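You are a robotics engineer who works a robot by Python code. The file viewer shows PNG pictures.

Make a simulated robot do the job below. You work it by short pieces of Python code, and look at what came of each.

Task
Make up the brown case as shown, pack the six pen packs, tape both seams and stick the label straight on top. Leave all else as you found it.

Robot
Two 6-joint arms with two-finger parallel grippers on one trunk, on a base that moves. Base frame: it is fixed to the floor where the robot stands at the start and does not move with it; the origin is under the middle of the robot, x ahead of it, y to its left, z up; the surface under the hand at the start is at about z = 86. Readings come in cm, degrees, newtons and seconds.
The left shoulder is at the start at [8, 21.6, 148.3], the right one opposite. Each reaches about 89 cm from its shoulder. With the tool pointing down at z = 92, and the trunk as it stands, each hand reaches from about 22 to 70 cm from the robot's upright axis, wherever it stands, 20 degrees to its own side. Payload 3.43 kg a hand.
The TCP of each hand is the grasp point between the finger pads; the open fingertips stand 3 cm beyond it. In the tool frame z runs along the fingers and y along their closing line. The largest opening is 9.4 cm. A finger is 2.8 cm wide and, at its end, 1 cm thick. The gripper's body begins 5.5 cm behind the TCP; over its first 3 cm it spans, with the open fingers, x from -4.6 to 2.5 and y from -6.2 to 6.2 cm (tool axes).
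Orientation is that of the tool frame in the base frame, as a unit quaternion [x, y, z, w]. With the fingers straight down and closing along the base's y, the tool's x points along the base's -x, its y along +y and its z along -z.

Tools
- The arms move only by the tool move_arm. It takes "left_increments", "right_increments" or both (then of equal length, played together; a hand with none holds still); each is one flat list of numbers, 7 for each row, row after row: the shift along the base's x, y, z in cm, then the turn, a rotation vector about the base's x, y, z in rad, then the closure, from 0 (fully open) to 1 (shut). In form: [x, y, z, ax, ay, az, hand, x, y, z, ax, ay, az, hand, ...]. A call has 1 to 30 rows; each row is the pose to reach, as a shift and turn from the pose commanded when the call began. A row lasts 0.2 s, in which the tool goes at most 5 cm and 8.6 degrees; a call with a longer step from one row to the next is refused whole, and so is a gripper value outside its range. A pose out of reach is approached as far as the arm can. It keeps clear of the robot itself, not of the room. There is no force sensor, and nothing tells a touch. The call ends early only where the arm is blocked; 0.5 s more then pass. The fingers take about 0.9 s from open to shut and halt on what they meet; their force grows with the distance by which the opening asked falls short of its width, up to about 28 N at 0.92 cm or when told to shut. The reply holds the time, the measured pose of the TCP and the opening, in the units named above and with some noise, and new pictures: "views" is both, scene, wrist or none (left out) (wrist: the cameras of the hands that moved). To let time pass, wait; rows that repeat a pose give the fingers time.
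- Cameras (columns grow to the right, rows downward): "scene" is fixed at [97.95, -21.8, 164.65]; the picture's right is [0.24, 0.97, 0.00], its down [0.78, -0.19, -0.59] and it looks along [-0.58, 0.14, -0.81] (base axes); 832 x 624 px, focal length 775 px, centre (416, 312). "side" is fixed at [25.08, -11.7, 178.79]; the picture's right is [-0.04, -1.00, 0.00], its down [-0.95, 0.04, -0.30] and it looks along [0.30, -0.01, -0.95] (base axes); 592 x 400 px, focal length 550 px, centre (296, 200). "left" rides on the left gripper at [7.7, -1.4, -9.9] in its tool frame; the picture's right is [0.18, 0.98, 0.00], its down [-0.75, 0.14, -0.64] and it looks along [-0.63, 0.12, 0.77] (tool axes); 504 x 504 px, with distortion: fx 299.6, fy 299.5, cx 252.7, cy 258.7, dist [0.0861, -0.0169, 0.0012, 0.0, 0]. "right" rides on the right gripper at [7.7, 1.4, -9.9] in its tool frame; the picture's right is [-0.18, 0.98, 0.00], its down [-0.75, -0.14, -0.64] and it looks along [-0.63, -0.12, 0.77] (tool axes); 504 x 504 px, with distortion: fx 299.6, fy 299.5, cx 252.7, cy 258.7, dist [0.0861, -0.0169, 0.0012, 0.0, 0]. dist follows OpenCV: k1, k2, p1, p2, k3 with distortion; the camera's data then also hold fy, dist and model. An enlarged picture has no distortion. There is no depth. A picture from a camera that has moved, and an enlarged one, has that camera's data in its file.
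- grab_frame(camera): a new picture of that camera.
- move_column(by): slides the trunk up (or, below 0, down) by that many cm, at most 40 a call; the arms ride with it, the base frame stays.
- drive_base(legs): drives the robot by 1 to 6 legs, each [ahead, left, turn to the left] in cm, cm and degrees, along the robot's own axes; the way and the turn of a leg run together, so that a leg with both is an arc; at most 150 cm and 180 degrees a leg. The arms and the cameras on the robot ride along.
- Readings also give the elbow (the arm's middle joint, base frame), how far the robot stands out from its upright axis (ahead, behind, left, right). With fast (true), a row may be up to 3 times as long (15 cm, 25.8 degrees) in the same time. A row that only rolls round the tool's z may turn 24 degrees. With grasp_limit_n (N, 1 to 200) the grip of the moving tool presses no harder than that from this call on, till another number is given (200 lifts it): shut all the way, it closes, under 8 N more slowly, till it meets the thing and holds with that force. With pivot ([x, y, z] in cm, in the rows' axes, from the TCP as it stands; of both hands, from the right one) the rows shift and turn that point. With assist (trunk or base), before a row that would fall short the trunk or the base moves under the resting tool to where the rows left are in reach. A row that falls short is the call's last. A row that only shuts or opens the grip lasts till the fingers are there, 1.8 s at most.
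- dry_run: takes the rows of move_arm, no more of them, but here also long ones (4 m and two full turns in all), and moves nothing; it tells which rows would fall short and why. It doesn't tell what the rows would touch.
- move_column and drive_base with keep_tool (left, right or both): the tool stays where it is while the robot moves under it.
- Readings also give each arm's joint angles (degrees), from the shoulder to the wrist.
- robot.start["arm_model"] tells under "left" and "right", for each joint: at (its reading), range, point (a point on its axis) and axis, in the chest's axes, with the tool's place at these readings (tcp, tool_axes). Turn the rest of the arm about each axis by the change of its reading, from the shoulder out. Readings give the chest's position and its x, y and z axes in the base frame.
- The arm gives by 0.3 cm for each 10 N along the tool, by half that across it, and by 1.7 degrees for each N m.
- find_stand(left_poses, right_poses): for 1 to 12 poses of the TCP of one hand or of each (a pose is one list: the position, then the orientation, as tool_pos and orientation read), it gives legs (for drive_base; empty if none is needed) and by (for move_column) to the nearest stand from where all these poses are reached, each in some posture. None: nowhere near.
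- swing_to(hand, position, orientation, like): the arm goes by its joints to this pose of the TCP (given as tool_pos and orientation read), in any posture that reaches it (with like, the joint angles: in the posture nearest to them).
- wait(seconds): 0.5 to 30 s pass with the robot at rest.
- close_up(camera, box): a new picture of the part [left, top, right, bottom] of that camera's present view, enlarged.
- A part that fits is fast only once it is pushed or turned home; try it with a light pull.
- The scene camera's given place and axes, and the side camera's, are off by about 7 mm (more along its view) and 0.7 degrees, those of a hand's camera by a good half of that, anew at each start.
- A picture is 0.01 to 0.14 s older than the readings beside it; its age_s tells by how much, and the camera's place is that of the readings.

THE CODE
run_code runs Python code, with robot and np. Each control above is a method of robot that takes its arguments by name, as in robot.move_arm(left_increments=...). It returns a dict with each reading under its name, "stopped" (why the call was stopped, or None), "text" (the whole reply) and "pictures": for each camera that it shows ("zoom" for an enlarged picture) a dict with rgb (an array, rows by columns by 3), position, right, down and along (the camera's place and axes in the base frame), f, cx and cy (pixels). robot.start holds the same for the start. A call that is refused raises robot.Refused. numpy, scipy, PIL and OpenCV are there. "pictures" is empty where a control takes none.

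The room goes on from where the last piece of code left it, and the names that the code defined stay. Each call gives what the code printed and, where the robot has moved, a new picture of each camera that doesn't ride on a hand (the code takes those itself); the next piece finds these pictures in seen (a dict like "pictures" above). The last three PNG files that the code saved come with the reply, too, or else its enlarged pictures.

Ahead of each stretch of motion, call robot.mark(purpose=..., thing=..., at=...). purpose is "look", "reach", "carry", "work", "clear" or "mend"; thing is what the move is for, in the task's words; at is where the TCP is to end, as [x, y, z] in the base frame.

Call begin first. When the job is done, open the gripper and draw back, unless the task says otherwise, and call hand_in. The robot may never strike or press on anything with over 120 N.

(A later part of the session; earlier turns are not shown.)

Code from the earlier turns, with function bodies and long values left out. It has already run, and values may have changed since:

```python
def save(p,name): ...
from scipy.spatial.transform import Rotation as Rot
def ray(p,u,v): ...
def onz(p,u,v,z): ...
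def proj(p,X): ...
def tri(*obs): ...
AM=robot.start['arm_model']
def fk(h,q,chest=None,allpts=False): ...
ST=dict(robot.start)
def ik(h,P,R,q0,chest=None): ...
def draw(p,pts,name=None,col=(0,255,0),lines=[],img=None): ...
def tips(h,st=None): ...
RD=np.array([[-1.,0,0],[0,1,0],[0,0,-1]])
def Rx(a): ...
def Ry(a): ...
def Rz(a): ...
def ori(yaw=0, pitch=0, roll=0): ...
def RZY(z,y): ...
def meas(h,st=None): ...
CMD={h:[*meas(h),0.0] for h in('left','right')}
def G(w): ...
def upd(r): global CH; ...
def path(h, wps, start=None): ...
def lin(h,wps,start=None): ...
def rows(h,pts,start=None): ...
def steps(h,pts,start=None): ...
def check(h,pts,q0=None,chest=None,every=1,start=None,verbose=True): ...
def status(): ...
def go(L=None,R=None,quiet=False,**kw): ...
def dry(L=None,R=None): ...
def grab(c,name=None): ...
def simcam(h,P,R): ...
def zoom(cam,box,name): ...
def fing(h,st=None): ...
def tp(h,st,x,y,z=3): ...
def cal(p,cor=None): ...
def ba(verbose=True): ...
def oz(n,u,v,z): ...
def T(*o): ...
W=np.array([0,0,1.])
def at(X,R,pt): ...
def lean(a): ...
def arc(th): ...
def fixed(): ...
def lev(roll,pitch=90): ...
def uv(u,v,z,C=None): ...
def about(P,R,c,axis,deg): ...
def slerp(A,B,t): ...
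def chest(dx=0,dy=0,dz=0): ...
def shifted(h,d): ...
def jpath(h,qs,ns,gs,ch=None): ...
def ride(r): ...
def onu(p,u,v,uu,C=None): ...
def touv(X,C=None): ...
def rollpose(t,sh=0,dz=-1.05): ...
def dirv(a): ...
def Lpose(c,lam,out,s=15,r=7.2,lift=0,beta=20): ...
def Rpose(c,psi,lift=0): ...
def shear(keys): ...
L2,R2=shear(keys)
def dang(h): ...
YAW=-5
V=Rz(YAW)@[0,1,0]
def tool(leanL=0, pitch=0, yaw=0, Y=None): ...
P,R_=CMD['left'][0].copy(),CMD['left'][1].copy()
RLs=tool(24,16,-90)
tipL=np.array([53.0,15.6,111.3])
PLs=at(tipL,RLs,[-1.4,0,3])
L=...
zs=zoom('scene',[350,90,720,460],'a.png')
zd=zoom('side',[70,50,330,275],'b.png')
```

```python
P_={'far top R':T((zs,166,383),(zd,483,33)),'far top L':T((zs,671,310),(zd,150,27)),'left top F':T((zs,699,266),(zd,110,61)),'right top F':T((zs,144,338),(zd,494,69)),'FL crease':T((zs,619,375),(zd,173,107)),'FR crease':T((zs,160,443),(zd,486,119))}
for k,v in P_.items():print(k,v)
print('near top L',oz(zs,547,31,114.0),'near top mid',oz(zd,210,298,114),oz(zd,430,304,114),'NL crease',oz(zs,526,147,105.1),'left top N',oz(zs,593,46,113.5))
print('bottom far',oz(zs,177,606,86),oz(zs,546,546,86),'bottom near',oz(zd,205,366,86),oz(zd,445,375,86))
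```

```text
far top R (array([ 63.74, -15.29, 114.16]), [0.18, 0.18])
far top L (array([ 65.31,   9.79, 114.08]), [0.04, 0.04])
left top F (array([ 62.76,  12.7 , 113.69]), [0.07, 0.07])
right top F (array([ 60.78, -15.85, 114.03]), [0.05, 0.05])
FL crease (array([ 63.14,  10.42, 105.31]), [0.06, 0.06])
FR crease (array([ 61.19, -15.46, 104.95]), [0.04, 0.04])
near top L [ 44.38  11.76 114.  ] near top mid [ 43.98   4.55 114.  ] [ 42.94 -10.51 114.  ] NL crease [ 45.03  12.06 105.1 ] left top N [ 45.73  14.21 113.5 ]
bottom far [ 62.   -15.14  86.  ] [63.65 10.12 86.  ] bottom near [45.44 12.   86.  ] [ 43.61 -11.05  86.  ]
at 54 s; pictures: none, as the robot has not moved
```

```python
YAW=-4.7; U=Rz(YAW)@[1,0,0]; V=Rz(YAW)@[0,1,0]; C0=np.array([53.05,-1.7,0])
def tipverts(w,side=0):
    return np.array([[x,s*(w/2+d),3] for x in(-1.3,1.3) for s in((-1,1) if side==0 else (side,)) for d in(0,.9)])
def pushpose(hinge,inw,phi,r,R_,w,side=0,gap=0):
    # flap hinged at 'hinge', phi from upright toward 'inw'; fingertip on its outer face at radius r
    a=np.radians(phi);d=W*np.cos(a)+inw*np.sin(a);n=-inw*np.cos(a)+W*np.sin(a)
    vs=tipverts(w,side)@R_.T;h=vs@n;wt=np.exp(-(h-h.min())/0.35);wt/=wt.sum();c=wt@vs
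    t=np.cross(d,n);mid=vs.mean(0)
    return hinge+d*(r-c@d)+n*(0.35+gap-h.min())-t*(mid@t)
HL=uv(0,12.97,104.75);HR=uv(0,-12.97,104.75)
def foldL(phi,gap=0,r=6.4):
    R_=tool(np.interp(phi,[0,90,150],[22,20,10]),np.interp(phi,[0,90,130],[16,12,8]),-90);return(pushpose(HL,-V,phi,r,R_,3.5,0,gap),R_,G(3.5))
def foldR(phi,gap=0,r=6.4):
    R_=tool(np.interp(phi,[0,45,90,150],[-4,-16,-20,-10]),np.interp(phi,[0,90,130],[22,13,8]),np.interp(phi,[0,40],[180,170]));return(pushpose(HR,V,phi,r,R_,3.6,1,gap),R_,G(3.6))
print(foldR(0)[0],foldR(0)[1],CMD['right'][:2])
a=foldL(-13,1.0);L=path('left',[(a[0]+W*4.6+V*0.3,tool(26,22,-90),None,6),(a[0],a[1],None,3)])
b=foldR(0,0.2);R=[tuple(CMD['right'])]*4+path('right',[(None,None,G(1.6),1),(b[0],b[1],b[2],4)])
ph=[-8,0,10,22,35,48,61,74,87,100,112,122,129,132,132,122,105,88,72]
L2=[foldL(p) for p in ph];R2=[foldR(max(p,0),0.2 if p<=0 else 0) for p in ph]
check('left',L+L2);check('right',R+R2);dry(L+L2,R+R2)
```

```text
[ 50.91 -13.3  114.05] [[ 0.92 -0.06  0.38]
 [-0.08 -1.    0.04]
 [ 0.37 -0.06 -0.92]] [array([ 50.42, -14.98, 112.45]), array([[ 0.9 , -0.1 ,  0.42],
       [-0.1 , -0.99, -0.02],
       [ 0.42, -0.02, -0.91]])]
left n 28 step 4.6 3.3 bad [] 
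  min [ -12.   23.    0.   70.   12. -112.  -93.] max [  6.  32.   0. 108.  30. -92. -77.] end [ -9.  30.   0.  82.  20. -98. -83.]
right n 28 step 2.0 5.1 bad [] 
  min [ -11.   19.    0.   75.   -5. -102. -167.] max [  -9.   28.    0.  103.   16.  -93. -154.] end [  -9.   26.    0.   90.   14.  -97. -154.]
every row is in reach
at 54 s; pictures: scene, side
```

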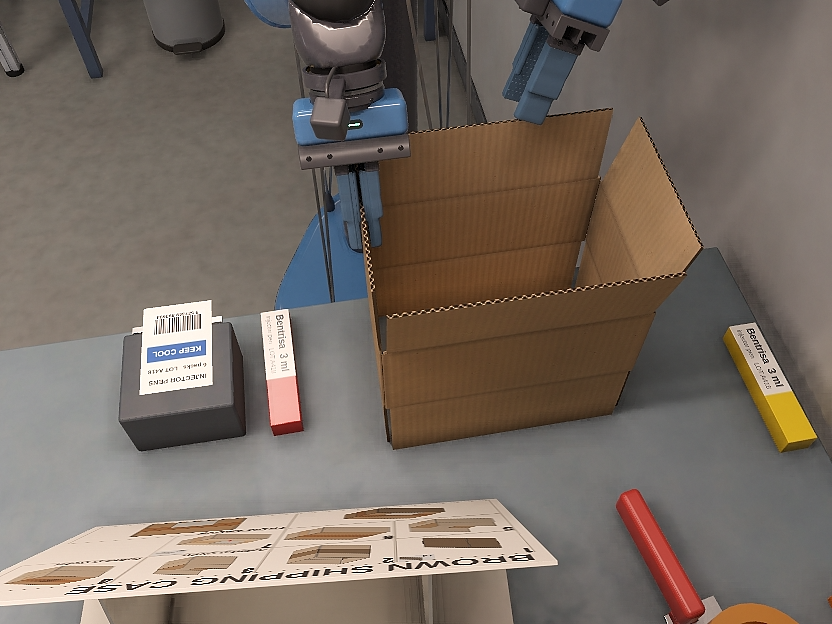

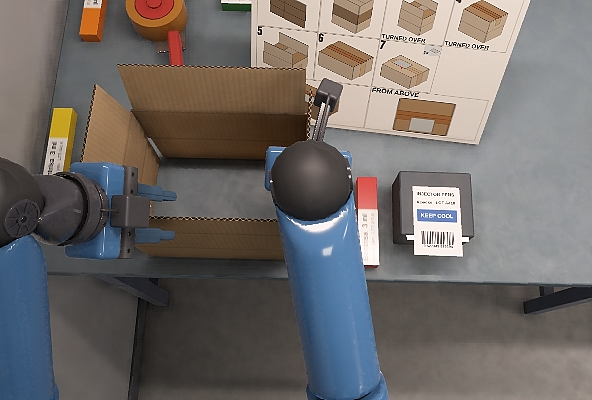

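```python
p0=CMD['right'][0].copy()
R=path('right',[(None,None,G(2.0),2),(p0+V*0.7,None,G(3.6),3),(b[0],b[1],b[2],4)])
robot.mark(purpose='work',thing='brown case',at=list(L2[13][0]))
go(L+L2[:6],R+R2[:6])
zs=zoom('scene',[350,90,720,460],'a.png');grab('right','b.png');
```

```text
left [ 53.37   9.15 112.36] err [0.11 0.11 0.15] ang 0.4 w 3.49 q [  -5.   30.    0.   86.   21. -101.  -85.]
right [ 51.85  -9.36 112.97] err [ 0.09 -0.09 -0.1 ] ang 0.5 w 3.71 q [  -8.   25.    0.   95.   12. -100. -155.]
t 57.8 chest [-9.95, -0.08, 150.28]
at 58 s; pictures: scene, side, a.png, b.png
```

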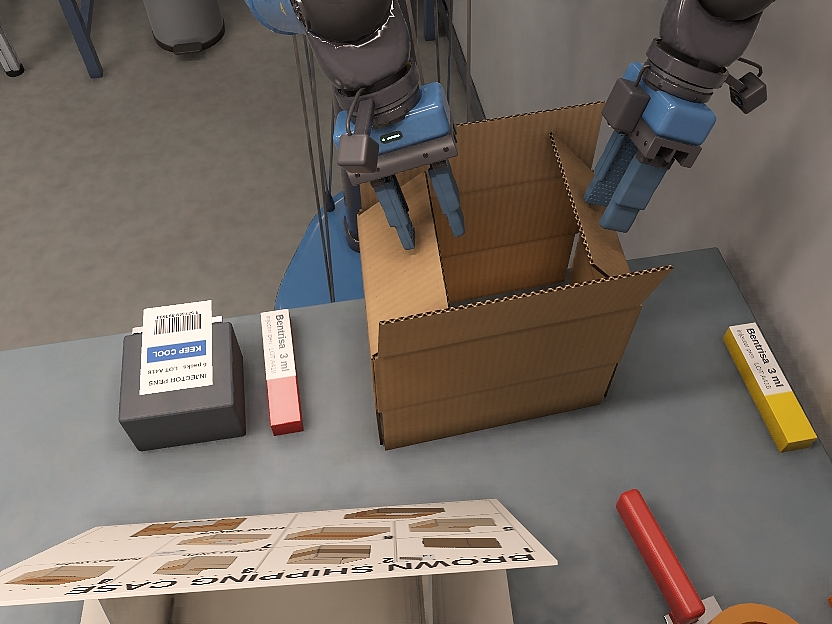

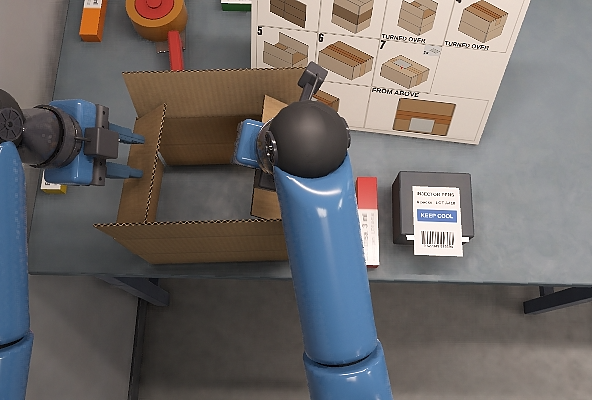

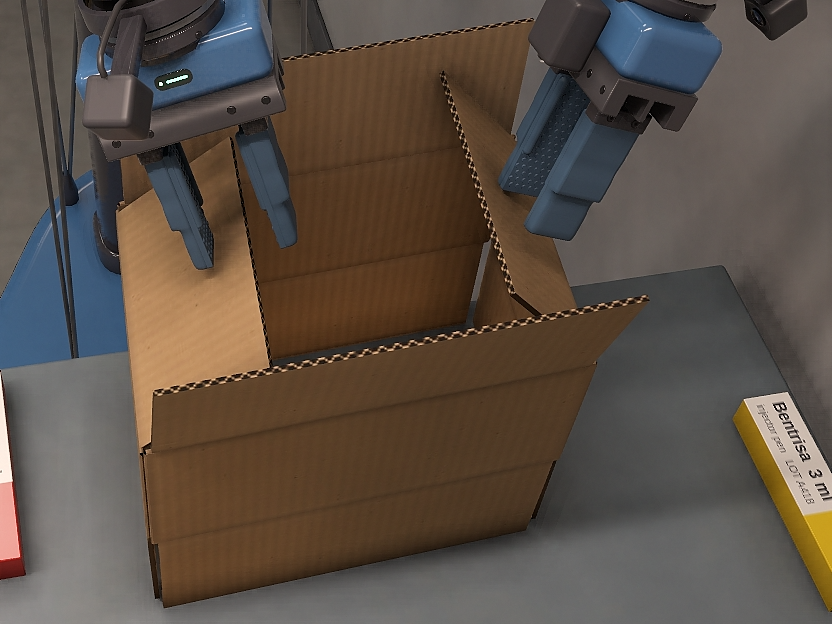

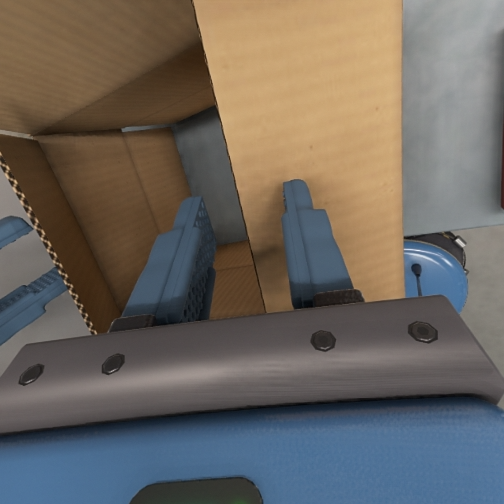

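```python
a,b=oz(zs,165,606,86),oz(zs,527,529,86);print(a,b)
YAW=np.degrees(np.arctan2(-(b-a)[0],(b-a)[1]))-0.5;U=Rz(YAW)@[1,0,0]; V=Rz(YAW)@[0,1,0]
C0=(a+b)/2-U*9.75;C0[2]=0;print(YAW,C0)
HL=uv(0,12.97,104.75);HR=uv(0,-12.97,104.75)
ph=[60,73,86,99,111,121,128,132,132,122,105,88,72]
L2=[foldL(p) for p in ph];R2=[foldR(p) for p in ph]
check('left',L2);check('right',R2)
go(L2[:9],R2[:9],quiet=False)
zs1=zoom('scene',[350,90,720,460],'a.png');zd1=zoom('side',[70,50,330,275],'b.png')
```

```text
[ 61.81 -15.9   86.  ] [62.13  9.35 86.  ]
-1.2202916818450094 [52.22 -3.07  0.  ]
left n 13 step 3.1 3.6 bad [] 
  min [-14.  27.   0.  73.  11. -99. -79.] max [ -9.  29.   0.  88.  19. -92. -77.] end [-11.  27.   0.  86.  18. -97. -78.]
right n 13 step 2.0 4.1 bad [] 
  min [  -9.   25.    0.   77.   11. -100. -159.] max [  -7.   28.    0.   94.   18.  -94. -159.] end [  -7.   25.    0.   91.   16.  -98. -159.]
left [ 52.01   4.11 104.43] err [ 0.04 -0.13  0.23] ang 0.6 w 3.5 q [-14.  29.   0.  74.  11. -92. -76.]
right [ 52.03  -9.02 104.29] err [ 0.03  0.09 -0.04] ang 0.3 w 3.58 q [  -9.   27.    0.   77.   12.  -94. -159.]
t 59.9 chest [-10.03, 0.02, 150.34]
at 60 s; pictures: scene, side, a.png, b.png
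```

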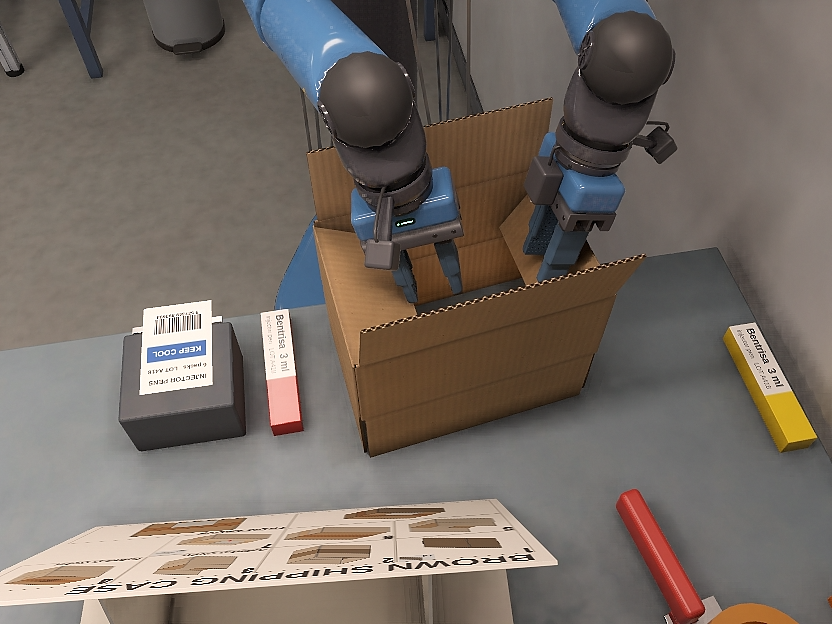

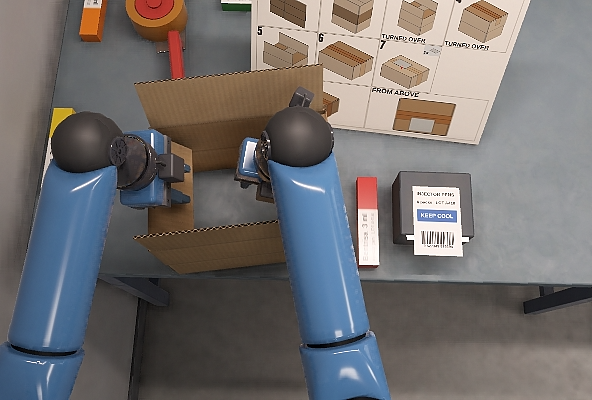

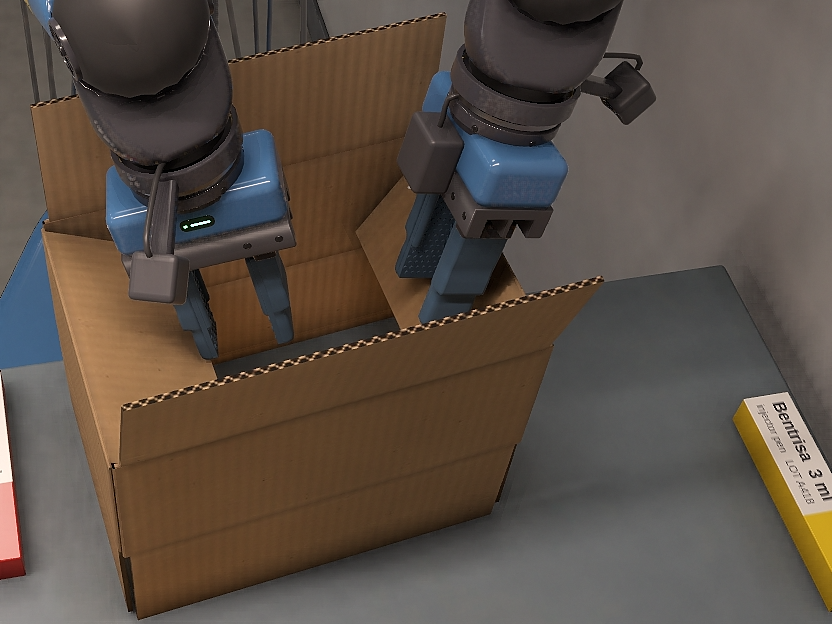

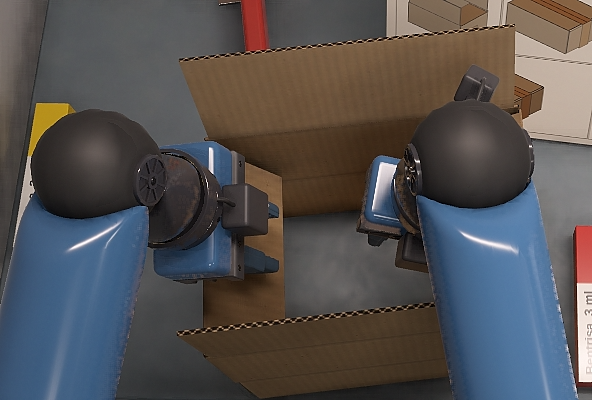

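```python
def casepose(a,b,d=9.6):
    global YAW,U,V,C0
    YAW=float(np.degrees(np.arctan2(-(b-a)[0],(b-a)[1])));U=Rz(YAW)@[1,0,0]; V=Rz(YAW)@[0,1,0]
    C0=(a+b)/2-U*d;C0[2]=0;print('yaw',round(YAW,1),'centre',C0)
casepose(oz(zs1,138,619,86),oz(zs1,492,514,86),9.75)
print('NR',touv(oz(zs1,45,222,105.1)),'FR',touv(oz(zs1,117,466,105.1)),'FL',touv(oz(zs1,554,345,105.1)),touv(oz(zd1,205,137,105.1)))
print('left tip near',touv(onu(zs1,357,231,-8.6)),'left tip far',touv(onu(zd1,282,177,8.7)))
pr_=grab('right','a.png');pl_=grab('left','b.png')
for h in('left','right'):
    P,R_=meas(h);print(h,[touv(P+R_@v) for v in tipverts(3.55)[::1]])
```

```text
yaw 4.1 centre [51.65 -5.89  0.  ]
NR [ -8.51 -12.41 105.1 ] FR [  9.6  -12.89 105.1 ] FL [  9.51  12.97 105.1 ] [  9.74  13.   105.1 ]
left tip near [-8.6   8.9  96.78] left tip far [ 8.7   8.02 97.81]
left [array([ -0.48,   8.11, 101.6 ]), array([ -1.37,   8.19, 101.47]), array([  3.02,   7.81, 102.08]), array([  3.91,   7.73, 102.21]), array([ -0.18,  10.62, 101.  ]), array([ -1.07,  10.7 , 100.87]), array([  3.32,  10.32, 101.49]), array([  4.21,  10.25, 101.61])]
right [array([ -0.22,  -0.5 , 101.71]), array([ -0.01,   0.35, 101.93]), array([ -1.03,  -3.84, 100.83]), array([ -1.23,  -4.69, 100.61]), array([  2.28,  -1.17, 101.97]), array([  2.48,  -0.32, 102.19]), array([  1.47,  -4.51, 101.09]), array([  1.27,  -5.36, 100.87])]
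at 60 s; pictures: a.png, b.png
```

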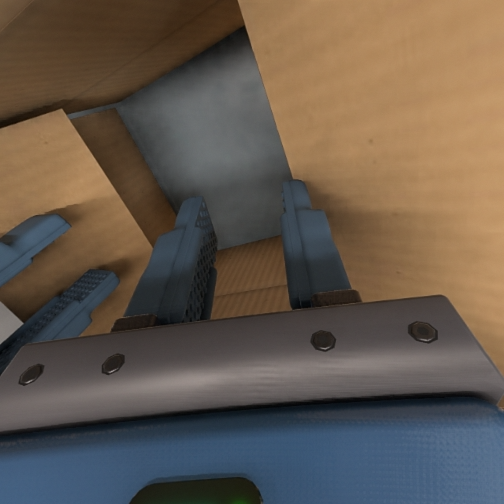

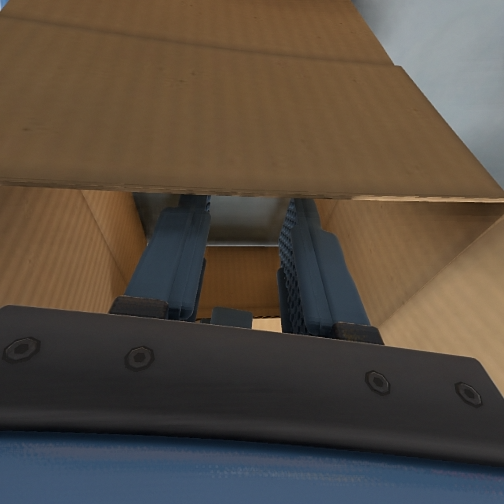

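```python
l0,r0=CMD['left'][0].copy(),CMD['right'][0].copy()
L=path('left',[(l0-V*0.8+W*2.5,None,None,2),(l0-V*1.0+W*7.0,tool(16,10,-90,Y=2),None,3)])
R=path('right',[(r0-V*0.3+W*2.5,None,None,2),(r0-V*2.0+W*7.0,tool(-14,10,170,Y=0),None,3)])
robot.mark(purpose='work',thing='brown case',at=list(L[-1][0]))
go(L,R)
zs1=zoom('scene',[300,90,670,460],'a.png');zd1=zoom('side',[100,50,360,275],'b.png');pr_=grab('right','c.png')
```

```text
left [ 52.06   3.19 111.36] err [ 0.02 -0.05  0.16] ang 0.3 w 3.51 q [ -14.   30.    0.   84.   13. -100.  -71.]
right [ 52.12 -11.12 111.31] err [-0.03 -0.02 -0.02] ang 0.4 w 3.65 q [  -6.   29.    0.   87.   13. -104. -160.]
t 61.5 chest [-9.75, 0.04, 150.3]
at 61 s; pictures: scene, side, a.png, b.png, c.png
```

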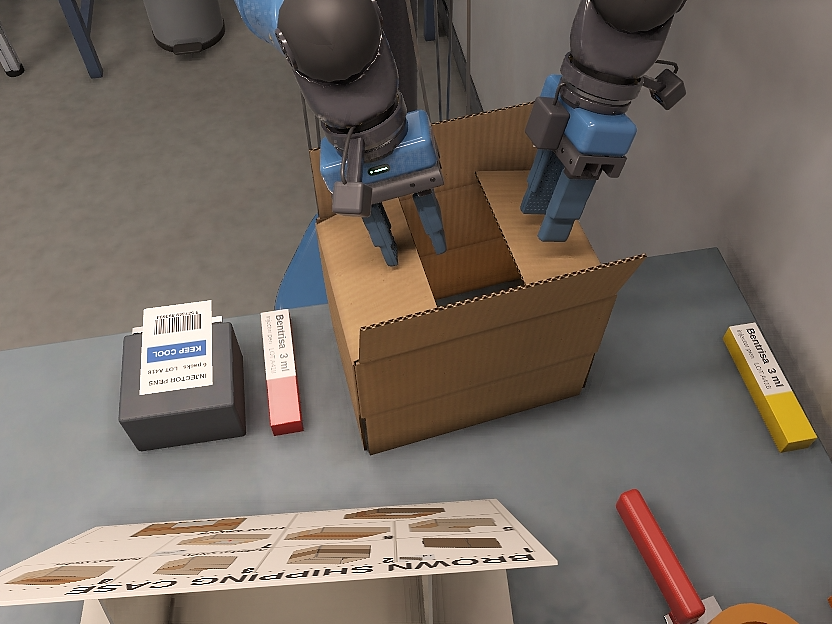

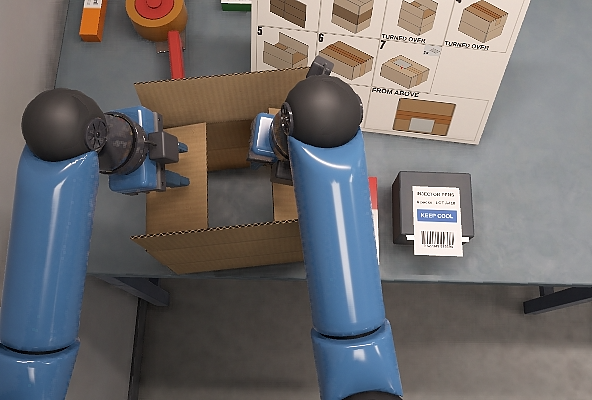

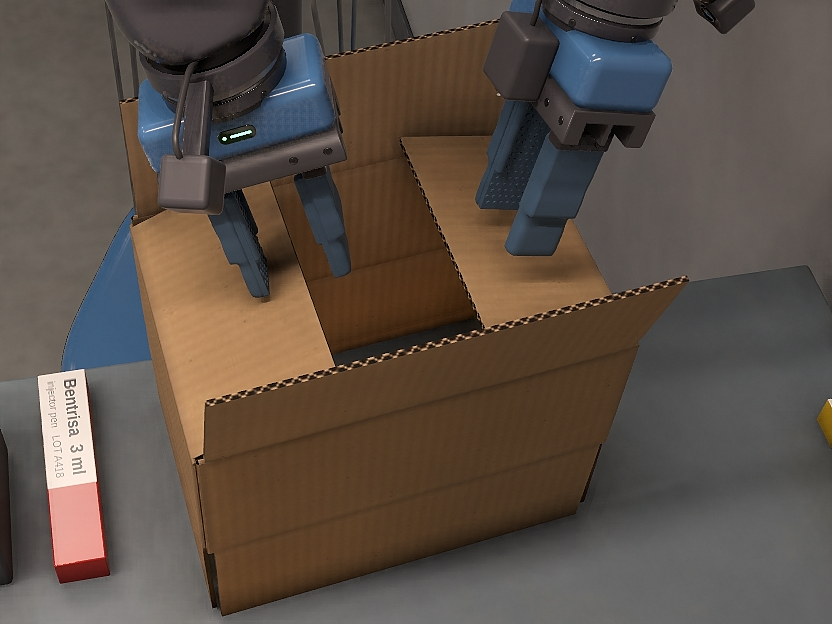

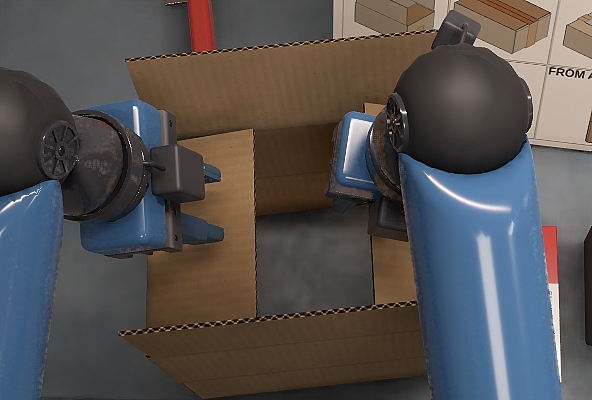

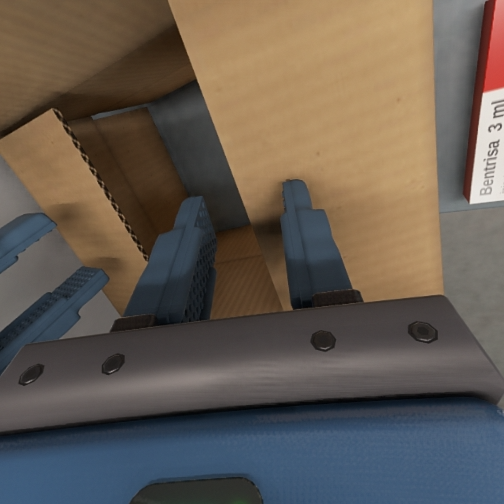

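```python
X=T((zd1,253,130),(pr_,55,109));print('left far tip',X,touv(X[0]))
print('left near tip',touv(onu(zs1,402,138,-8.4)))
print('right far tip',touv(onu(zd1,364,103,8.9)))
X=T((zs1,300,278),(zd1,371,240));print('right edge mid?',X,touv(X[0]))
def edge_on_circle(p,u,v,hv,sgn,rad=8.9,hz=104.75):
    o,d=ray(cal(p),u,v);o=touv(o);d=np.array([d@U,d@V,d[2]])
    A=d[1]**2+d[2]**2;B=2*((o[1]-hv)*d[1]+(o[2]-hz)*d[2]);Cc=(o[1]-hv)**2+(o[2]-hz)**2-rad**2
    D_=B*B-4*A*Cc
    if D_<0:return None
    return [(round(np.degrees(np.arctan2(sgn*(o[1]+t*d[1]-hv),o[2]+t*d[2]-hz)),1),round(o[0]+t*d[0],1)) for t in((-B-np.sqrt(D_))/2/A,(-B+np.sqrt(D_))/2/A)]
print(edge_on_circle(pr_,210,117,-12.97,1),edge_on_circle(pr_,100,175,12.97,-1))
```

```text
left far tip (array([ 59.68,  -0.9 , 106.93]), [0.15, 0.15]) [  8.37   4.4  106.93]
left near tip [ -8.4    5.19 106.97]
right far tip [  8.9   -4.66 108.91]
right edge mid? (array([ 50.76,  -9.91, 105.03]), [0.1, 0.1]) [ -1.18  -3.94 105.03]
None [(np.float64(76.4), np.float64(4.7)), (np.float64(-163.8), np.float64(4.2))]
at 61 s; pictures: none, as the robot has not moved
```

```python
print(ST['stands out'])
def gunframe(sig,tau):
    d=dirv(sig)           # seam direction, far end; gun travels along -d
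    a=-W*np.cos(np.radians(tau))+d*np.sin(np.radians(tau)); c=-dirv(sig+90); b=np.cross(c,a)
    return np.c_[a,b,c]
def grip_in_gun(gam,ga=-19.8,gb=3.18,gc=0.6):
    g=np.radians(gam);z=np.array([np.sin(g),0,-np.cos(g)]);x=np.array([-np.cos(g),0,-np.sin(g)])
    return np.array([ga,gb,gc]),np.c_[x,np.cross(z,x),z]
def tapekeys(cen,sig,top):
    d=dirv(sig);c=np.array([*cen,top])
    return [(c+d*15.5-W*5,-5),(c+d*14.6+W*1.3,0),(c+d*4+W*1.3,15),(c-d*13+W*1.3,45),(c-d*14.6-W*6.5,52),(c-d*14.6-W*6.5,30)]
rg=np.array(AM['right']['range'])
for gam in(15,30):
  for sig in(-20,0,20):
    for bx,by in((-8,0),(-3,0),(2,0),(-3,-8)):
        out=[];q=[0,30,0,80,90,-90,0];ok=True
        for X,tau in tapekeys((54,0),sig,105.4):
            Gm=gunframe(sig,tau);p,r=grip_in_gun(gam)
            q,e=ik('right',X+Gm@p,Gm@r,q if out else [0,40,0,60,60,-90,-170 if False else 160],chest(bx,by,2))
            out.append((q,e))
        Q=np.array([o[0] for o in out]);print(gam,sig,bx,by,'err %.1f'%max(o[1] for o in out),Q.min(0).round(),Q.max(0).round())
```

```text
[70.3, 37.7, 30.4, 30.5]
15 -20 -8 0 err 2.5 [-39. -23.   0.  12.  39. -76.  81.] [  4.  63.   0. 134.  78. -26. 112.]
15 -20 -3 0 err 0.0 [-49. -29.   0.  38.  29. -79.  97.] [  4.  50.   0. 140.  75. -18. 116.]
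15 -20 2 0 err 0.0 [-64. -34.   0.  62. -23. -82. 108.] [  5.  37.   0. 144.  73. -15. 151.]
15 -20 -3 -8 err 0.0 [-62. -18.   0.  38. -10. -72.  99.] [ -3.  50.   0. 132.  75. -20. 137.]
15 0 -8 0 err 27.6 [  -2.   32.    0.    2.   74. -103.  -19.] [ -1.  70.   0.  12.  97. -78.  84.]
15 0 -3 0 err 30.5 [  -3.   25.    0.    2.   75. -105.  -26.] [ -1.  69.   0.  12. 100. -82.  82.]
15 0 2 0 err 1.0 [ -6. -39.   0.  12.  74. -93.  41.] [ -1.  63.   0. 144.  80. -73. 108.]
15 0 -3 -8 err 5.4 [-29. -27.   0.  12.  62. -84.  54.] [ -8.  69.   0. 136.  76. -52. 105.]
15 20 -8 0 err 22.0 [  -7.   42.    0.    2.   69. -115.  -12.] [ 13.  72.   0.  12.  72. -87.  81.]
15 20 -3 0 err 25.6 [  -7.   36.    0.    2.   68. -115.  -17.] [ 14.  71.   0.  12.  72. -90.  80.]
15 20 2 0 err 28.8 [  -8.   31.    0.    2.   65. -115.  -23.] [ 16.  69.   0.  12.  73. -93.  79.]
15 20 -3 -8 err 25.4 [ -13.   36.    0.    2.   72. -113.  -15.] [ -1.  71.   0.  12.  79. -83.  82.]
30 -20 -8 0 err 2.0 [-51. -22.   0.  12.  -9. -85.  94.] [  2.  67.   0. 139.  61. -33. 134.]
30 -20 -3 0 err 0.0 [-63. -27.   0.  43. -29. -88. 107.] [  3.  52.   0. 144.  58. -35. 154.]
30 -20 2 0 err 0.3 [-77. -30.   0.  65. -46. -91. 116.] [  3.  40.   0. 147.  57. -43. 172.]
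30 -20 -3 -8 err 0.0 [-71. -14.   0.  42. -37. -81. 111.] [ -5.  53.   0. 135.  57. -43. 161.]
30 0 -8 0 err 32.0 [ -3.  28.   0.   2.  60. -94. -25.] [ -1.  75.   0.  12. 105. -77.  88.]
30 0 -3 0 err 4.0 [-14. -37.   0.  12.  54. -98.  57.] [ -3.  69.   0. 147.  62. -57. 111.]
30 0 2 0 err 2.7 [ -23.  -46.    0.   12.   55. -100.   55.] [ -3.  67.   0. 147.  63. -47. 115.]
30 0 -3 -8 err 34.1 [-33.  23.   0.   2.  60. -84. -39.] [ -9.  74.   0.  12. 139. -75.  91.]
30 20 -8 0 err 25.9 [  -8.   41.    0.    2.   57. -112.  -14.] [ 16.  76.   0.  12.  70. -85.  82.]
30 20 -3 0 err 29.3 [  -9.   35.    0.    2.   57. -114.  -20.] [ 18.  75.   0.  12.  69. -89.  81.]
30 20 2 0 err 32.4 [  -9.   29.    0.    2.   58. -115.  -27.] [ 23.  73.   0.  12.  68. -92.  81.]
30 20 -3 -8 err 29.7 [ -15.   34.    0.    2.   58. -105.  -18.] [  1.  75.   0.  12.  82. -82.  85.]
at 61 s; pictures: none, as the robot has not moved
```

```python
casepose(oz(zs1,222,616,86),oz(zs1,576,513,86),9.75)
print('near flap top',touv(oz(zd1,120,332,114)),touv(oz(zd1,417,303,114)),'NR',touv(oz(zs1,133,219,105.1)),'FR',touv(oz(zs1,202,460,105.1)),'FL',touv(oz(zs1,639,346,105.1)))
def flappinch(cen,yaw,out,beta,s=0,r=7.0,hz=105.1,off=9.15):
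    # flap on the side -dirv(yaw); camera and lean toward -dirv(yaw+90)
    n=-dirv(yaw);t=-dirv(yaw+90)
    up=W*np.cos(np.radians(out))+n*np.sin(np.radians(out));cb,sb=np.cos(np.radians(beta)),np.sin(np.radians(beta))
    z=-(up*cb+t*sb);x=t*cb-up*sb
    return np.array([cen[0],cen[1],hz])+n*off+t*s+up*r,np.c_[x,np.cross(z,x),z]
cen=C0+U*0.4
P,R_=flappinch(cen,YAW,10,8);a=CMD['right'][1];r0=CMD['right'][0]
R=path('right',[(r0+[0,-1,6.0],Ry(-8)@slerp(a,R_,.2),G(4.5),3),(P+W*6.3+U*0.3,Ry(-12)@slerp(a,R_,.9),G(5),7),(P+W*3+U*0.8,Ry(-5)@R_,G(5),2),(P+U*0.5,R_,G(3.5),2)])+[(P,R_,1.0)]
l0=CMD['left'][0];RLw=tool(18,22,-90,Y=-5)
L=path('left',[(l0+[0,1.5,7.5],tool(18,18,-90,Y=0),None,4),([54,14,120],RLw,G(8),7)])
QR=check('right',R);check('left',L);dry(L,R)
y0=YAW;R2=[]
for s in np.linspace(0,1,13)[1:]:
    e=0.5*s+0.5*s*s*(3-2*s);c=cen+np.array([(53.5-cen[0])*e**3,(2-cen[1])*e,0])
    R2.append((*flappinch(c,y0+(85-y0)*e,10,8),1.0))
check('right',R2,QR[-1],start=R[-1]);
```

```text
yaw 3.8 centre [51.5  -5.82  0.  ]
near flap top [ -8.94  13.39 114.  ] [ -9.09  -6.86 114.  ] NR [ -8.47 -12.26 105.1 ] FR [  9.46 -12.78 105.1 ] FL [  9.66  12.94 105.1 ]
right n 15 step 2.7 7.5 bad [] 
  min [ -18.   16.    0.   92.    2. -114. -155.] max [  -6.   29.    0.  121.   13. -106.  -75.] end [ -17.   16.    0.  109.    6. -114.  -75.]
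left n 11 step 2.5 2.1 bad [] 
  min [ -14.   30.    0.   88.   13. -107.  -88.] max [  -1.   31.    0.   99.   20. -102.  -71.] end [  -1.   31.    0.   97.   20. -107.  -88.]
every row is in reach
right n 12 step 1.5 8.4 bad [(3, 0.5, 8), (4, 0.8, 8), (5, 1.0, 9), (6, 1.1, 9), (7, 1.1, 8), (8, 0.8, 7), (9, 0.4, 7)] 
  min [ -16.   17.    0.   68.    7. -115. -162.] max [  -9.   41.    0.  109.   14. -114.  -79.] end [  -9.   41.    0.   68.   13. -114. -162.]
at 61 s; pictures: scene, side
```

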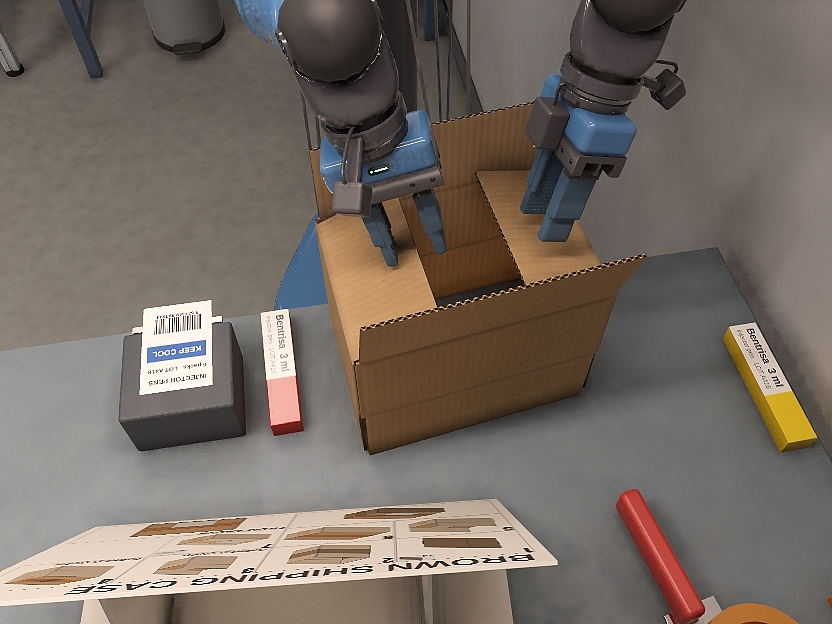

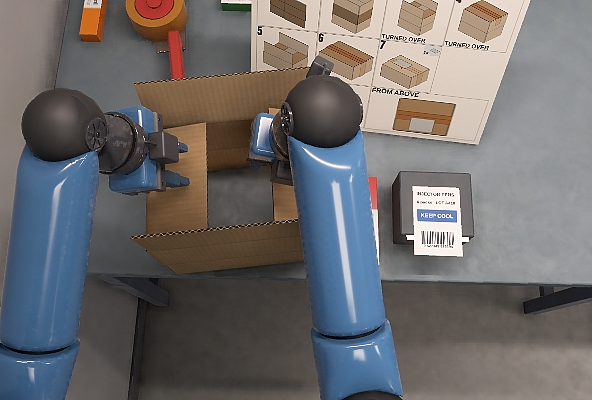

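```python
OUT,BE,RR_=14,0,6.3
P,R_=flappinch(cen,YAW,OUT,BE,r=RR_)
R=path('right',[(r0+[0,-1,6.0],Ry(-8)@slerp(a,R_,.2),G(4.5),3),(P+W*7.2+U*1.0,Ry(-12)@slerp(a,R_,.9),G(5),7),(P+W*3.5+U*1.3,Ry(-4)@R_,G(5),2),(P+U*0.8,R_,G(3.5),2)])+[(P,R_,1.0)]
QR=check('right',R);R2=[]
for s in np.linspace(0,1,14)[1:]:
    e=0.6*s+0.4*s*s*(3-2*s);c=cen+np.array([(53.5-cen[0])*e**3,(2-cen[1])*e,0])
    R2.append((*flappinch(c,y0+(85-y0)*e,OUT,BE,r=RR_),1.0))
Q=check('right',R2,QR[-1],start=R[-1])
if Q[:,5].min()>-114.5 and QR[:,5].min()>-114.5:
    robot.mark(purpose='reach',thing='brown case',at=list(P))
    go(L,R)
```

```text
right n 15 step 2.7 7.6 bad [] 
  min [ -22.   14.    0.   93.   -8. -113. -155.] max [  -6.   28.    0.  121.   13. -106.  -75.] end [ -21.   14.    0.  110.   -4. -111.  -75.]
right n 13 step 1.4 7.5 bad [] 
  min [ -20.   14.    0.   77.   -3. -111. -162.] max [  -8.   35.    0.  111.   14. -108.  -80.] end [  -8.   35.    0.   77.   14. -108. -162.]
left [ 54.41  14.2  120.02] err [0.41 0.2  0.02] ang 0.5 w 8.01 q [  -0.   32.    0.   96.   21. -106.  -88.]
right [ 41.53  -6.42 110.98] err [ 0.28  0.09 -0.23] ang 0.2 w 0.0 q [ -21.   15.    0.  109.   -5. -111.  -75.]
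t 65.6 chest [-9.78, 0.06, 150.3]
at 66 s; pictures: scene, side
```

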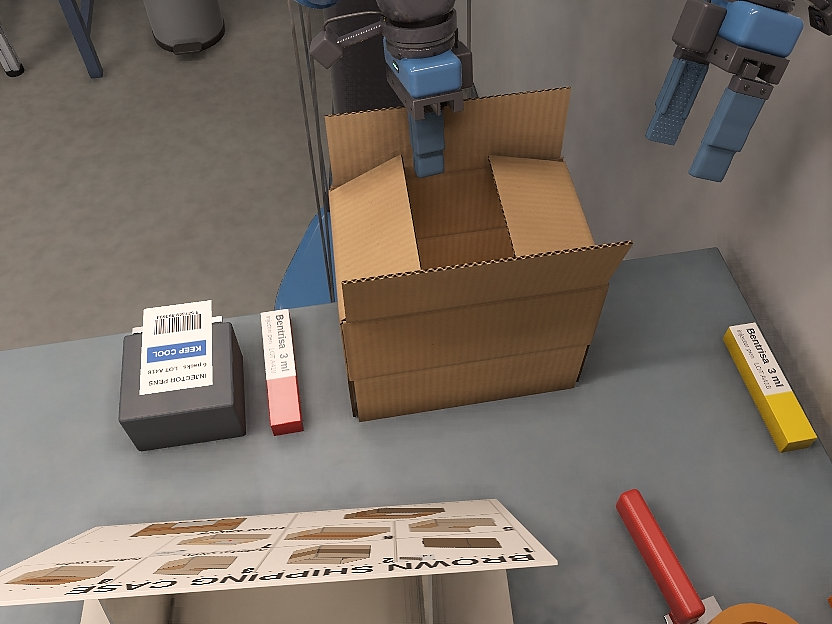

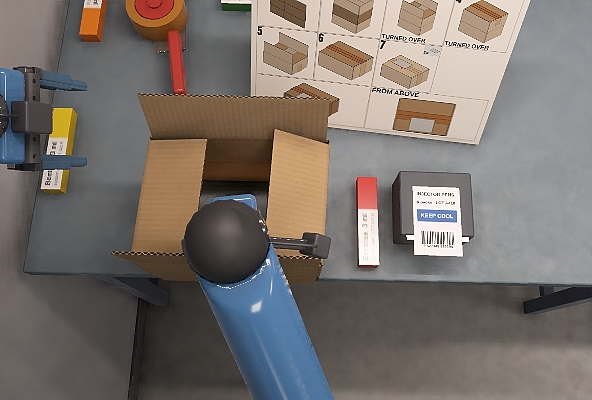

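```python
zs1=zoom('scene',[300,70,670,440],'a.png');zd1=zoom('side',[100,80,360,305],'b.png');pr_=grab('right','c.png')
def boxpts(x0,x1,y0,y1,z0,z1,n=(3,3,3)):
    return np.array([[x,y,z] for x in np.linspace(x0,x1,n[0]) for y in np.linspace(y0,y1,n[1]) for z in np.linspace(z0,z1,n[2])])
def handpts(h,g):
    w=max(9.4*(1-g),0)/2;s=1 if h=='right' else -1
    d={'tip':np.r_[boxpts(-1.4,1.4,w,w+1,1,3,(3,2,3)),boxpts(-1.4,1.4,-w-1,-w,1,3,(3,2,3))],
       'finger':np.r_[boxpts(-1.4,1.4,w,w+1.7,-5.5,1,(2,2,6)),boxpts(-1.4,1.4,-w-1.7,-w,-5.5,1,(2,2,6))],
       'body':np.r_[boxpts(-2.5,2.5,-max(w+1.6,4.8),max(w+1.6,4.8),-11,-5.5,(3,7,4)),boxpts(-4.7,-2.5,-1.7,1.7,-11,-5.5,(2,3,4))],
       'cam':boxpts(6,9.7,1.4*s-1.8,1.4*s+1.8,-12.5,-8.8,(2,2,3)),
       'wrist':np.array([[r*np.cos(a),r*np.sin(a),z] for a in np.arange(0,6.28,.6) for z,r in((-12,3.8),(-16,4.5),(-20.5,5.6),(-24,4.5))])}
    return d
def slab(o,e1,e2,t=0.17):
    o,e1,e2=map(lambda x:np.array(x,float),(o,e1,e2));l1,l2=np.linalg.norm(e1),np.linalg.norm(e2);n=np.cross(e1,e2);n/=np.linalg.norm(n)
    return (o+e1/2+e2/2,np.c_[e1/l1,np.cross(n,e1/l1),n],np.array([l1/2,l2/2,t]))
def obox(c,yaw,size): return (np.array(c,float),Rz(yaw),np.array(size,float)/2)
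def sd(X,B):
    q=np.abs((X-B[0])@B[1])-B[2];return np.linalg.norm(np.maximum(q,0),axis=1)+np.minimum(q.max(1),0)
OBS={'table':obox([73.3,-30,84.0],-3.9,[68,122,4]),'card':slab([70.36,-5.87,86.2],[-6.9,-41.4,0],[14.46,-2.46,25.6],.3),'disp':obox([50.7,-36.25,89.6],-4.3,[11,12,7.3]),
     'wall':obox([50,42.2,100],-2.5,[200,10,200]),'back':obox([114,-10,100],-3.9,[10,200,200])}
def caseobs(cen,sig,bot,ang,lower=False):
    # sig: seam direction; ang: flap angles from upright, inward positive: far(+d), near, left, right
    d=dirv(sig);l=dirv(sig+90);c=np.array([cen[0],cen[1],0.]);zl=bot+(19.1 if lower else 10.1);o={}
    for nm,n,t,off,hw,a,z in(('far',d,l,13.1,8.7,ang[0],zl-.33),('near',-d,l,13.1,8.7,ang[1],zl-.33),('left',l,d,9.15,12.65,ang[2],zl),('right',-l,d,9.15,12.65,ang[3],zl)):
        o['wall '+nm]=slab(c+n*off-t*(hw+.4)+W*bot,t*2*(hw+.4),W*(z-bot))
        o['flap '+nm]=slab(c+n*off-t*hw+W*z,t*2*hw,8.95*(W*np.cos(np.radians(a))-n*np.sin(np.radians(a))))
    return o
def clear(h,pts,obs,start=None,lim=1.0,extra=None,sub=3):
    a=[start or CMD[h]]+list(pts);res={}
    for i in range(len(pts)):
        for t in np.arange(1,sub+1)/sub:
            P=a[i][0]*(1-t)+a[i+1][0]*t;R_=slerp(a[i][1],a[i+1][1],t);hp=handpts(h,a[i][2]*(1-t)+a[i+1][2]*t)
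            if extra:hp.update(extra)
            for k,X in hp.items():
                Y=X@R_.T+P
                for n,B in obs.items():
                    d=sd(Y,B).min()
                    if d<lim:res.setdefault((k,n),{});res[(k,n)][i]=min(d,res[(k,n)].get(i,9))
    for k,v in res.items():print('  ',h,k,{i:round(float(d),1) for i,d in v.items()})
    if not res:print('  ',h,'clear')
```

```text
at 66 s; pictures: a.png, b.png, c.png
```

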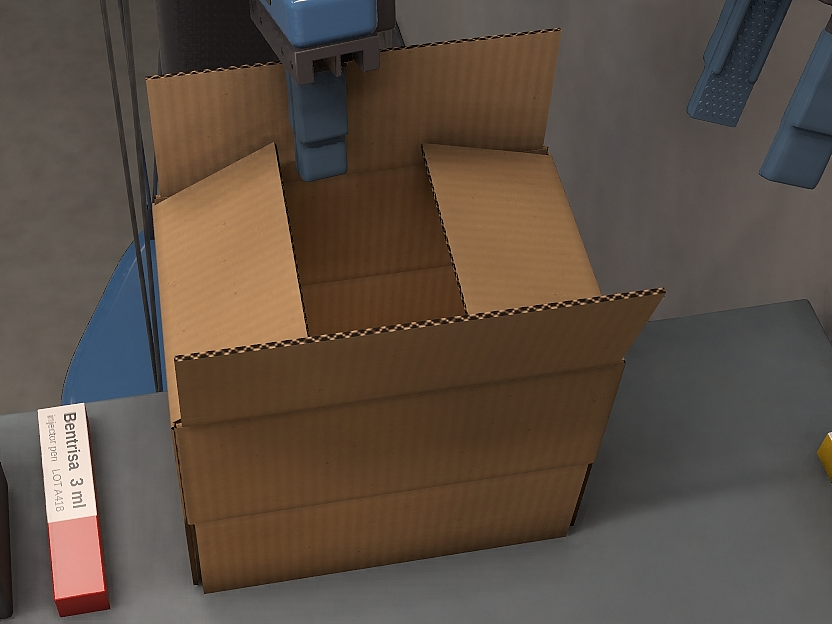

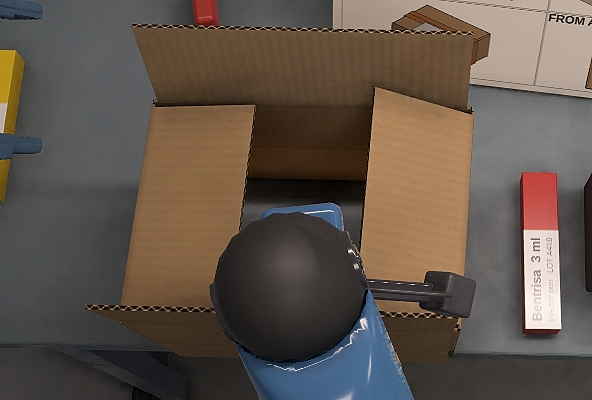

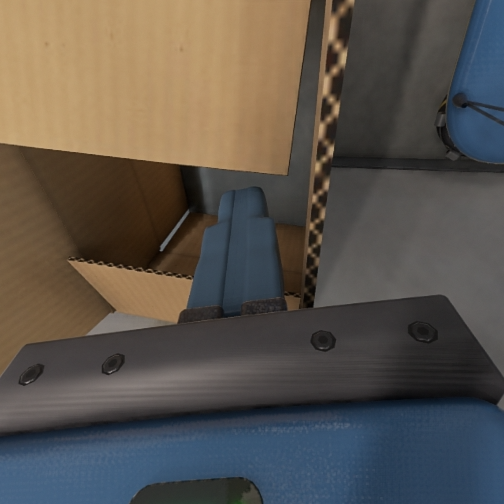

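```python
casepose(oz(zs1,205,593,86),oz(zs1,565,536,86),9.35)
print('NL top',touv(T((zs1,560,30),(zd1,86,307))[0]),'NR top',touv(oz(zs1,146,77,114)),'NR',touv(oz(zs1,154,202,105.1)),'NL',touv(oz(zs1,549,150,105.1)),'FR',touv(T((zs1,176,426),(zd1,473,110))[0]),'FL',touv(T((zs1,625,360),(zd1,153,101))[0]))
print('right tip',touv(onu(zs1,275,143,-8.6)),'left tip',touv(onu(zs1,422,144,-8.6)))
cen=C0.copy();y0=YAW
co=caseobs(cen,YAW+90,86,[77,60,-14,0],True)   # far=left short, near=right short, left=near long, right=far long
co=caseobs(cen,YAW-90,86,[60,77,-14,0],True)
OUT=12
P,R_=flappinch(cen,YAW,OUT,0,r=6.3);r0=CMD['right'][0]
R=path('right',[(r0+W*5.5-U*0.3,Ry(-6)@CMD['right'][1],None,3),(P+W*8.2+U*1.6,Ry(-14)@R_,G(3),3),(P+W*6.3+U*0.7,Ry(-11)@R_,G(4.5),2),(P+W*3+U*1.0,Ry(-5)@R_,G(4.5),2),(P+U*0.7,R_,G(3.5),2)])+[(P,R_,1.0)]
QR=check('right',R);clear('right',R,co)
```

```text
yaw -3.7 centre [49.26 -4.91  0.  ]
NL top [-10.26  13.45 113.54] NR top [ -9.79 -11.82 114.  ] NR [ -8.51 -12.29 105.1 ] NL [ -8.69  13.59 105.1 ] FR [  8.67 -13.05 104.98] FL [  8.72  13.03 105.17]
right tip [ -8.6   -4.49 108.75] left tip [ -8.6    4.9  107.13]
right n 13 step 2.2 3.2 bad [] 
  min [ -28.   14.    0.  110.  -14. -115.  -76.] max [ -21.   16.    0.  122.   -5. -113.  -64.] end [ -26.   14.    0.  111.   -6. -115.  -64.]
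   right ('tip', 'flap right') {0: 0.2, 1: 0.1, 2: 0.4, 3: 0.4, 4: 0.9, 12: -0.1}
   right ('finger', 'flap right') {0: -0.1, 1: -0.2, 2: 0.2, 11: 0.5, 12: -0.1}
at 66 s; pictures: none, as the robot has not moved
```

```python
co=caseobs(cen,YAW-90,86,[60,77,-14,-5],True)
OUT,BE=16,3
P,R_=flappinch(cen,YAW,OUT,BE,r=6.3)
R=path('right',[(r0+W*6.3+U*0.3,Ry(-10)@CMD['right'][1],None,3),(P+W*8.3+U*1.6,Ry(-14)@R_,G(3),2),(P+W*6.6+U*0.7,Ry(-11)@R_,G(4.8),2),(P+W*3+U*0.9,Ry(-5)@R_,G(4.8),2),(P+U*0.6,R_,G(3.8),2)])+[(P,R_,1.0)]
QR=check('right',R);clear('right',R,co);R2=[]
for s in np.linspace(0,1,14)[1:]:
    e=0.6*s+0.4*s*s*(3-2*s);c=cen+np.array([(53.5-cen[0])*(0.5*e+0.5*e**3),(2-cen[1])*e,0])
    R2.append((*flappinch(c,y0+(85-y0)*e,OUT,BE,r=6.3),1.0))
Q=check('right',R2,QR[-1],start=R[-1])
if Q[:,5].min()>-114.5 and QR[:,5].min()>-114.5:
    robot.mark(purpose='mend',thing='brown case',at=list(P))
    go(None,R)
```

```text
right n 12 step 2.6 4.8 bad [] 
  min [ -28.   11.    0.  114.  -12. -113.  -76.] max [ -22.   15.    0.  126.   -5. -110.  -64.] end [ -26.   11.    0.  115.   -5. -110.  -64.]
   right ('tip', 'flap right') {0: 0.8, 6: 0.7, 7: 0.9, 11: -0.2}
   right ('finger', 'flap right') {0: -0.1, 1: 0.3, 10: 0.6, 11: -0.0}
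right n 13 step 1.7 8.2 bad [] 
  min [ -24.   10.    0.   74.   -4. -112. -162.] max [  -7.   36.    0.  116.   17. -109.  -69.] end [  -7.   36.    0.   74.   17. -109. -162.]
left [ 54.43  14.18 120.  ] err [0.43 0.18 0.  ] ang 0.6 w 8.01 q [  -0.   32.    0.   96.   21. -106.  -88.]
right [ 38.37  -3.96 111.03] err [-0.02  0.24 -0.13] ang 0.4 w 0.7 q [ -26.   11.    0.  114.   -6. -110.  -63.]
t 69.2 chest [-9.75, 0.04, 150.3]
at 69 s; pictures: scene, side
```

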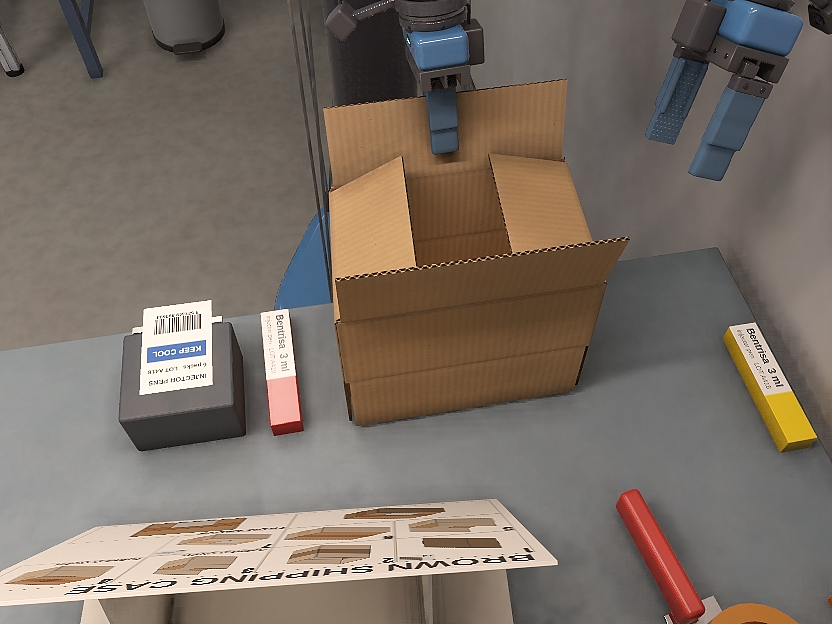

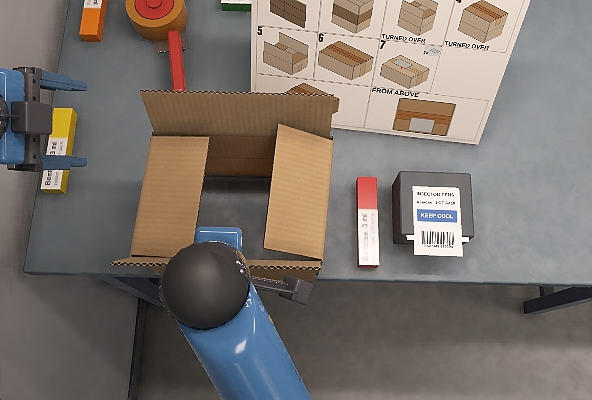

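```python
R2=[(CMD['right'][0]+W*0.9,CMD['right'][1],1.0)]
for s in np.linspace(0,1,14)[1:]:
    e=0.6*s+0.4*s*s*(3-2*s);c=cen+np.array([(53.5-cen[0])*(0.5*e+0.5*e**3),(2-cen[1])*e,0])
    P,R_=flappinch(c,y0+(85-y0)*e,np.interp(e,[0,.5,1],[16,14,8]),BE,r=6.3)
    R2.append((P+W*np.interp(s,[0,.8,1],[1,.9,0.1]),R_,1.0))
Q=check('right',R2)
L=path('left',[([54,15,123.5],tool(16,27,-90,Y=-5),G(9.4),4)]);check('left',L)
robot.mark(purpose='carry',thing='brown case',at=list(R2[-1][0]))
go(L,R2)
zs1=zoom('scene',[350,110,720,480],'a.png');zd1=zoom('side',[70,60,330,290],'b.png')
```

```text
right n 14 step 1.7 8.2 bad [] 
  min [ -26.   11.    0.   73.   -6. -115. -161.] max [ -10.   38.    0.  116.   12. -111.  -64.] end [ -11.   38.    0.   73.    9. -111. -161.]
left n 4 step 0.9 1.3 bad [] 
  min [  -1.   31.    0.   99.   19. -108.  -88.] max [  -0.   32.    0.  103.   20. -107.  -88.] end [  -0.   32.    0.  103.   19. -108.  -88.]
left [ 54.    15.04 123.67] err [0.   0.04 0.17] ang 0.4 w 9.4 q [   0.   32.    0.  103.   20. -108.  -88.]
right [ 52.72  -7.86 111.34] err [ 0.09  0.13 -0.1 ] ang 0.4 w 0.7 q [ -11.   38.    0.   72.    9. -111. -161.]
t 73.1 chest [-9.8, -0.02, 150.17]
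at 73 s; pictures: scene, side, a.png, b.png
```

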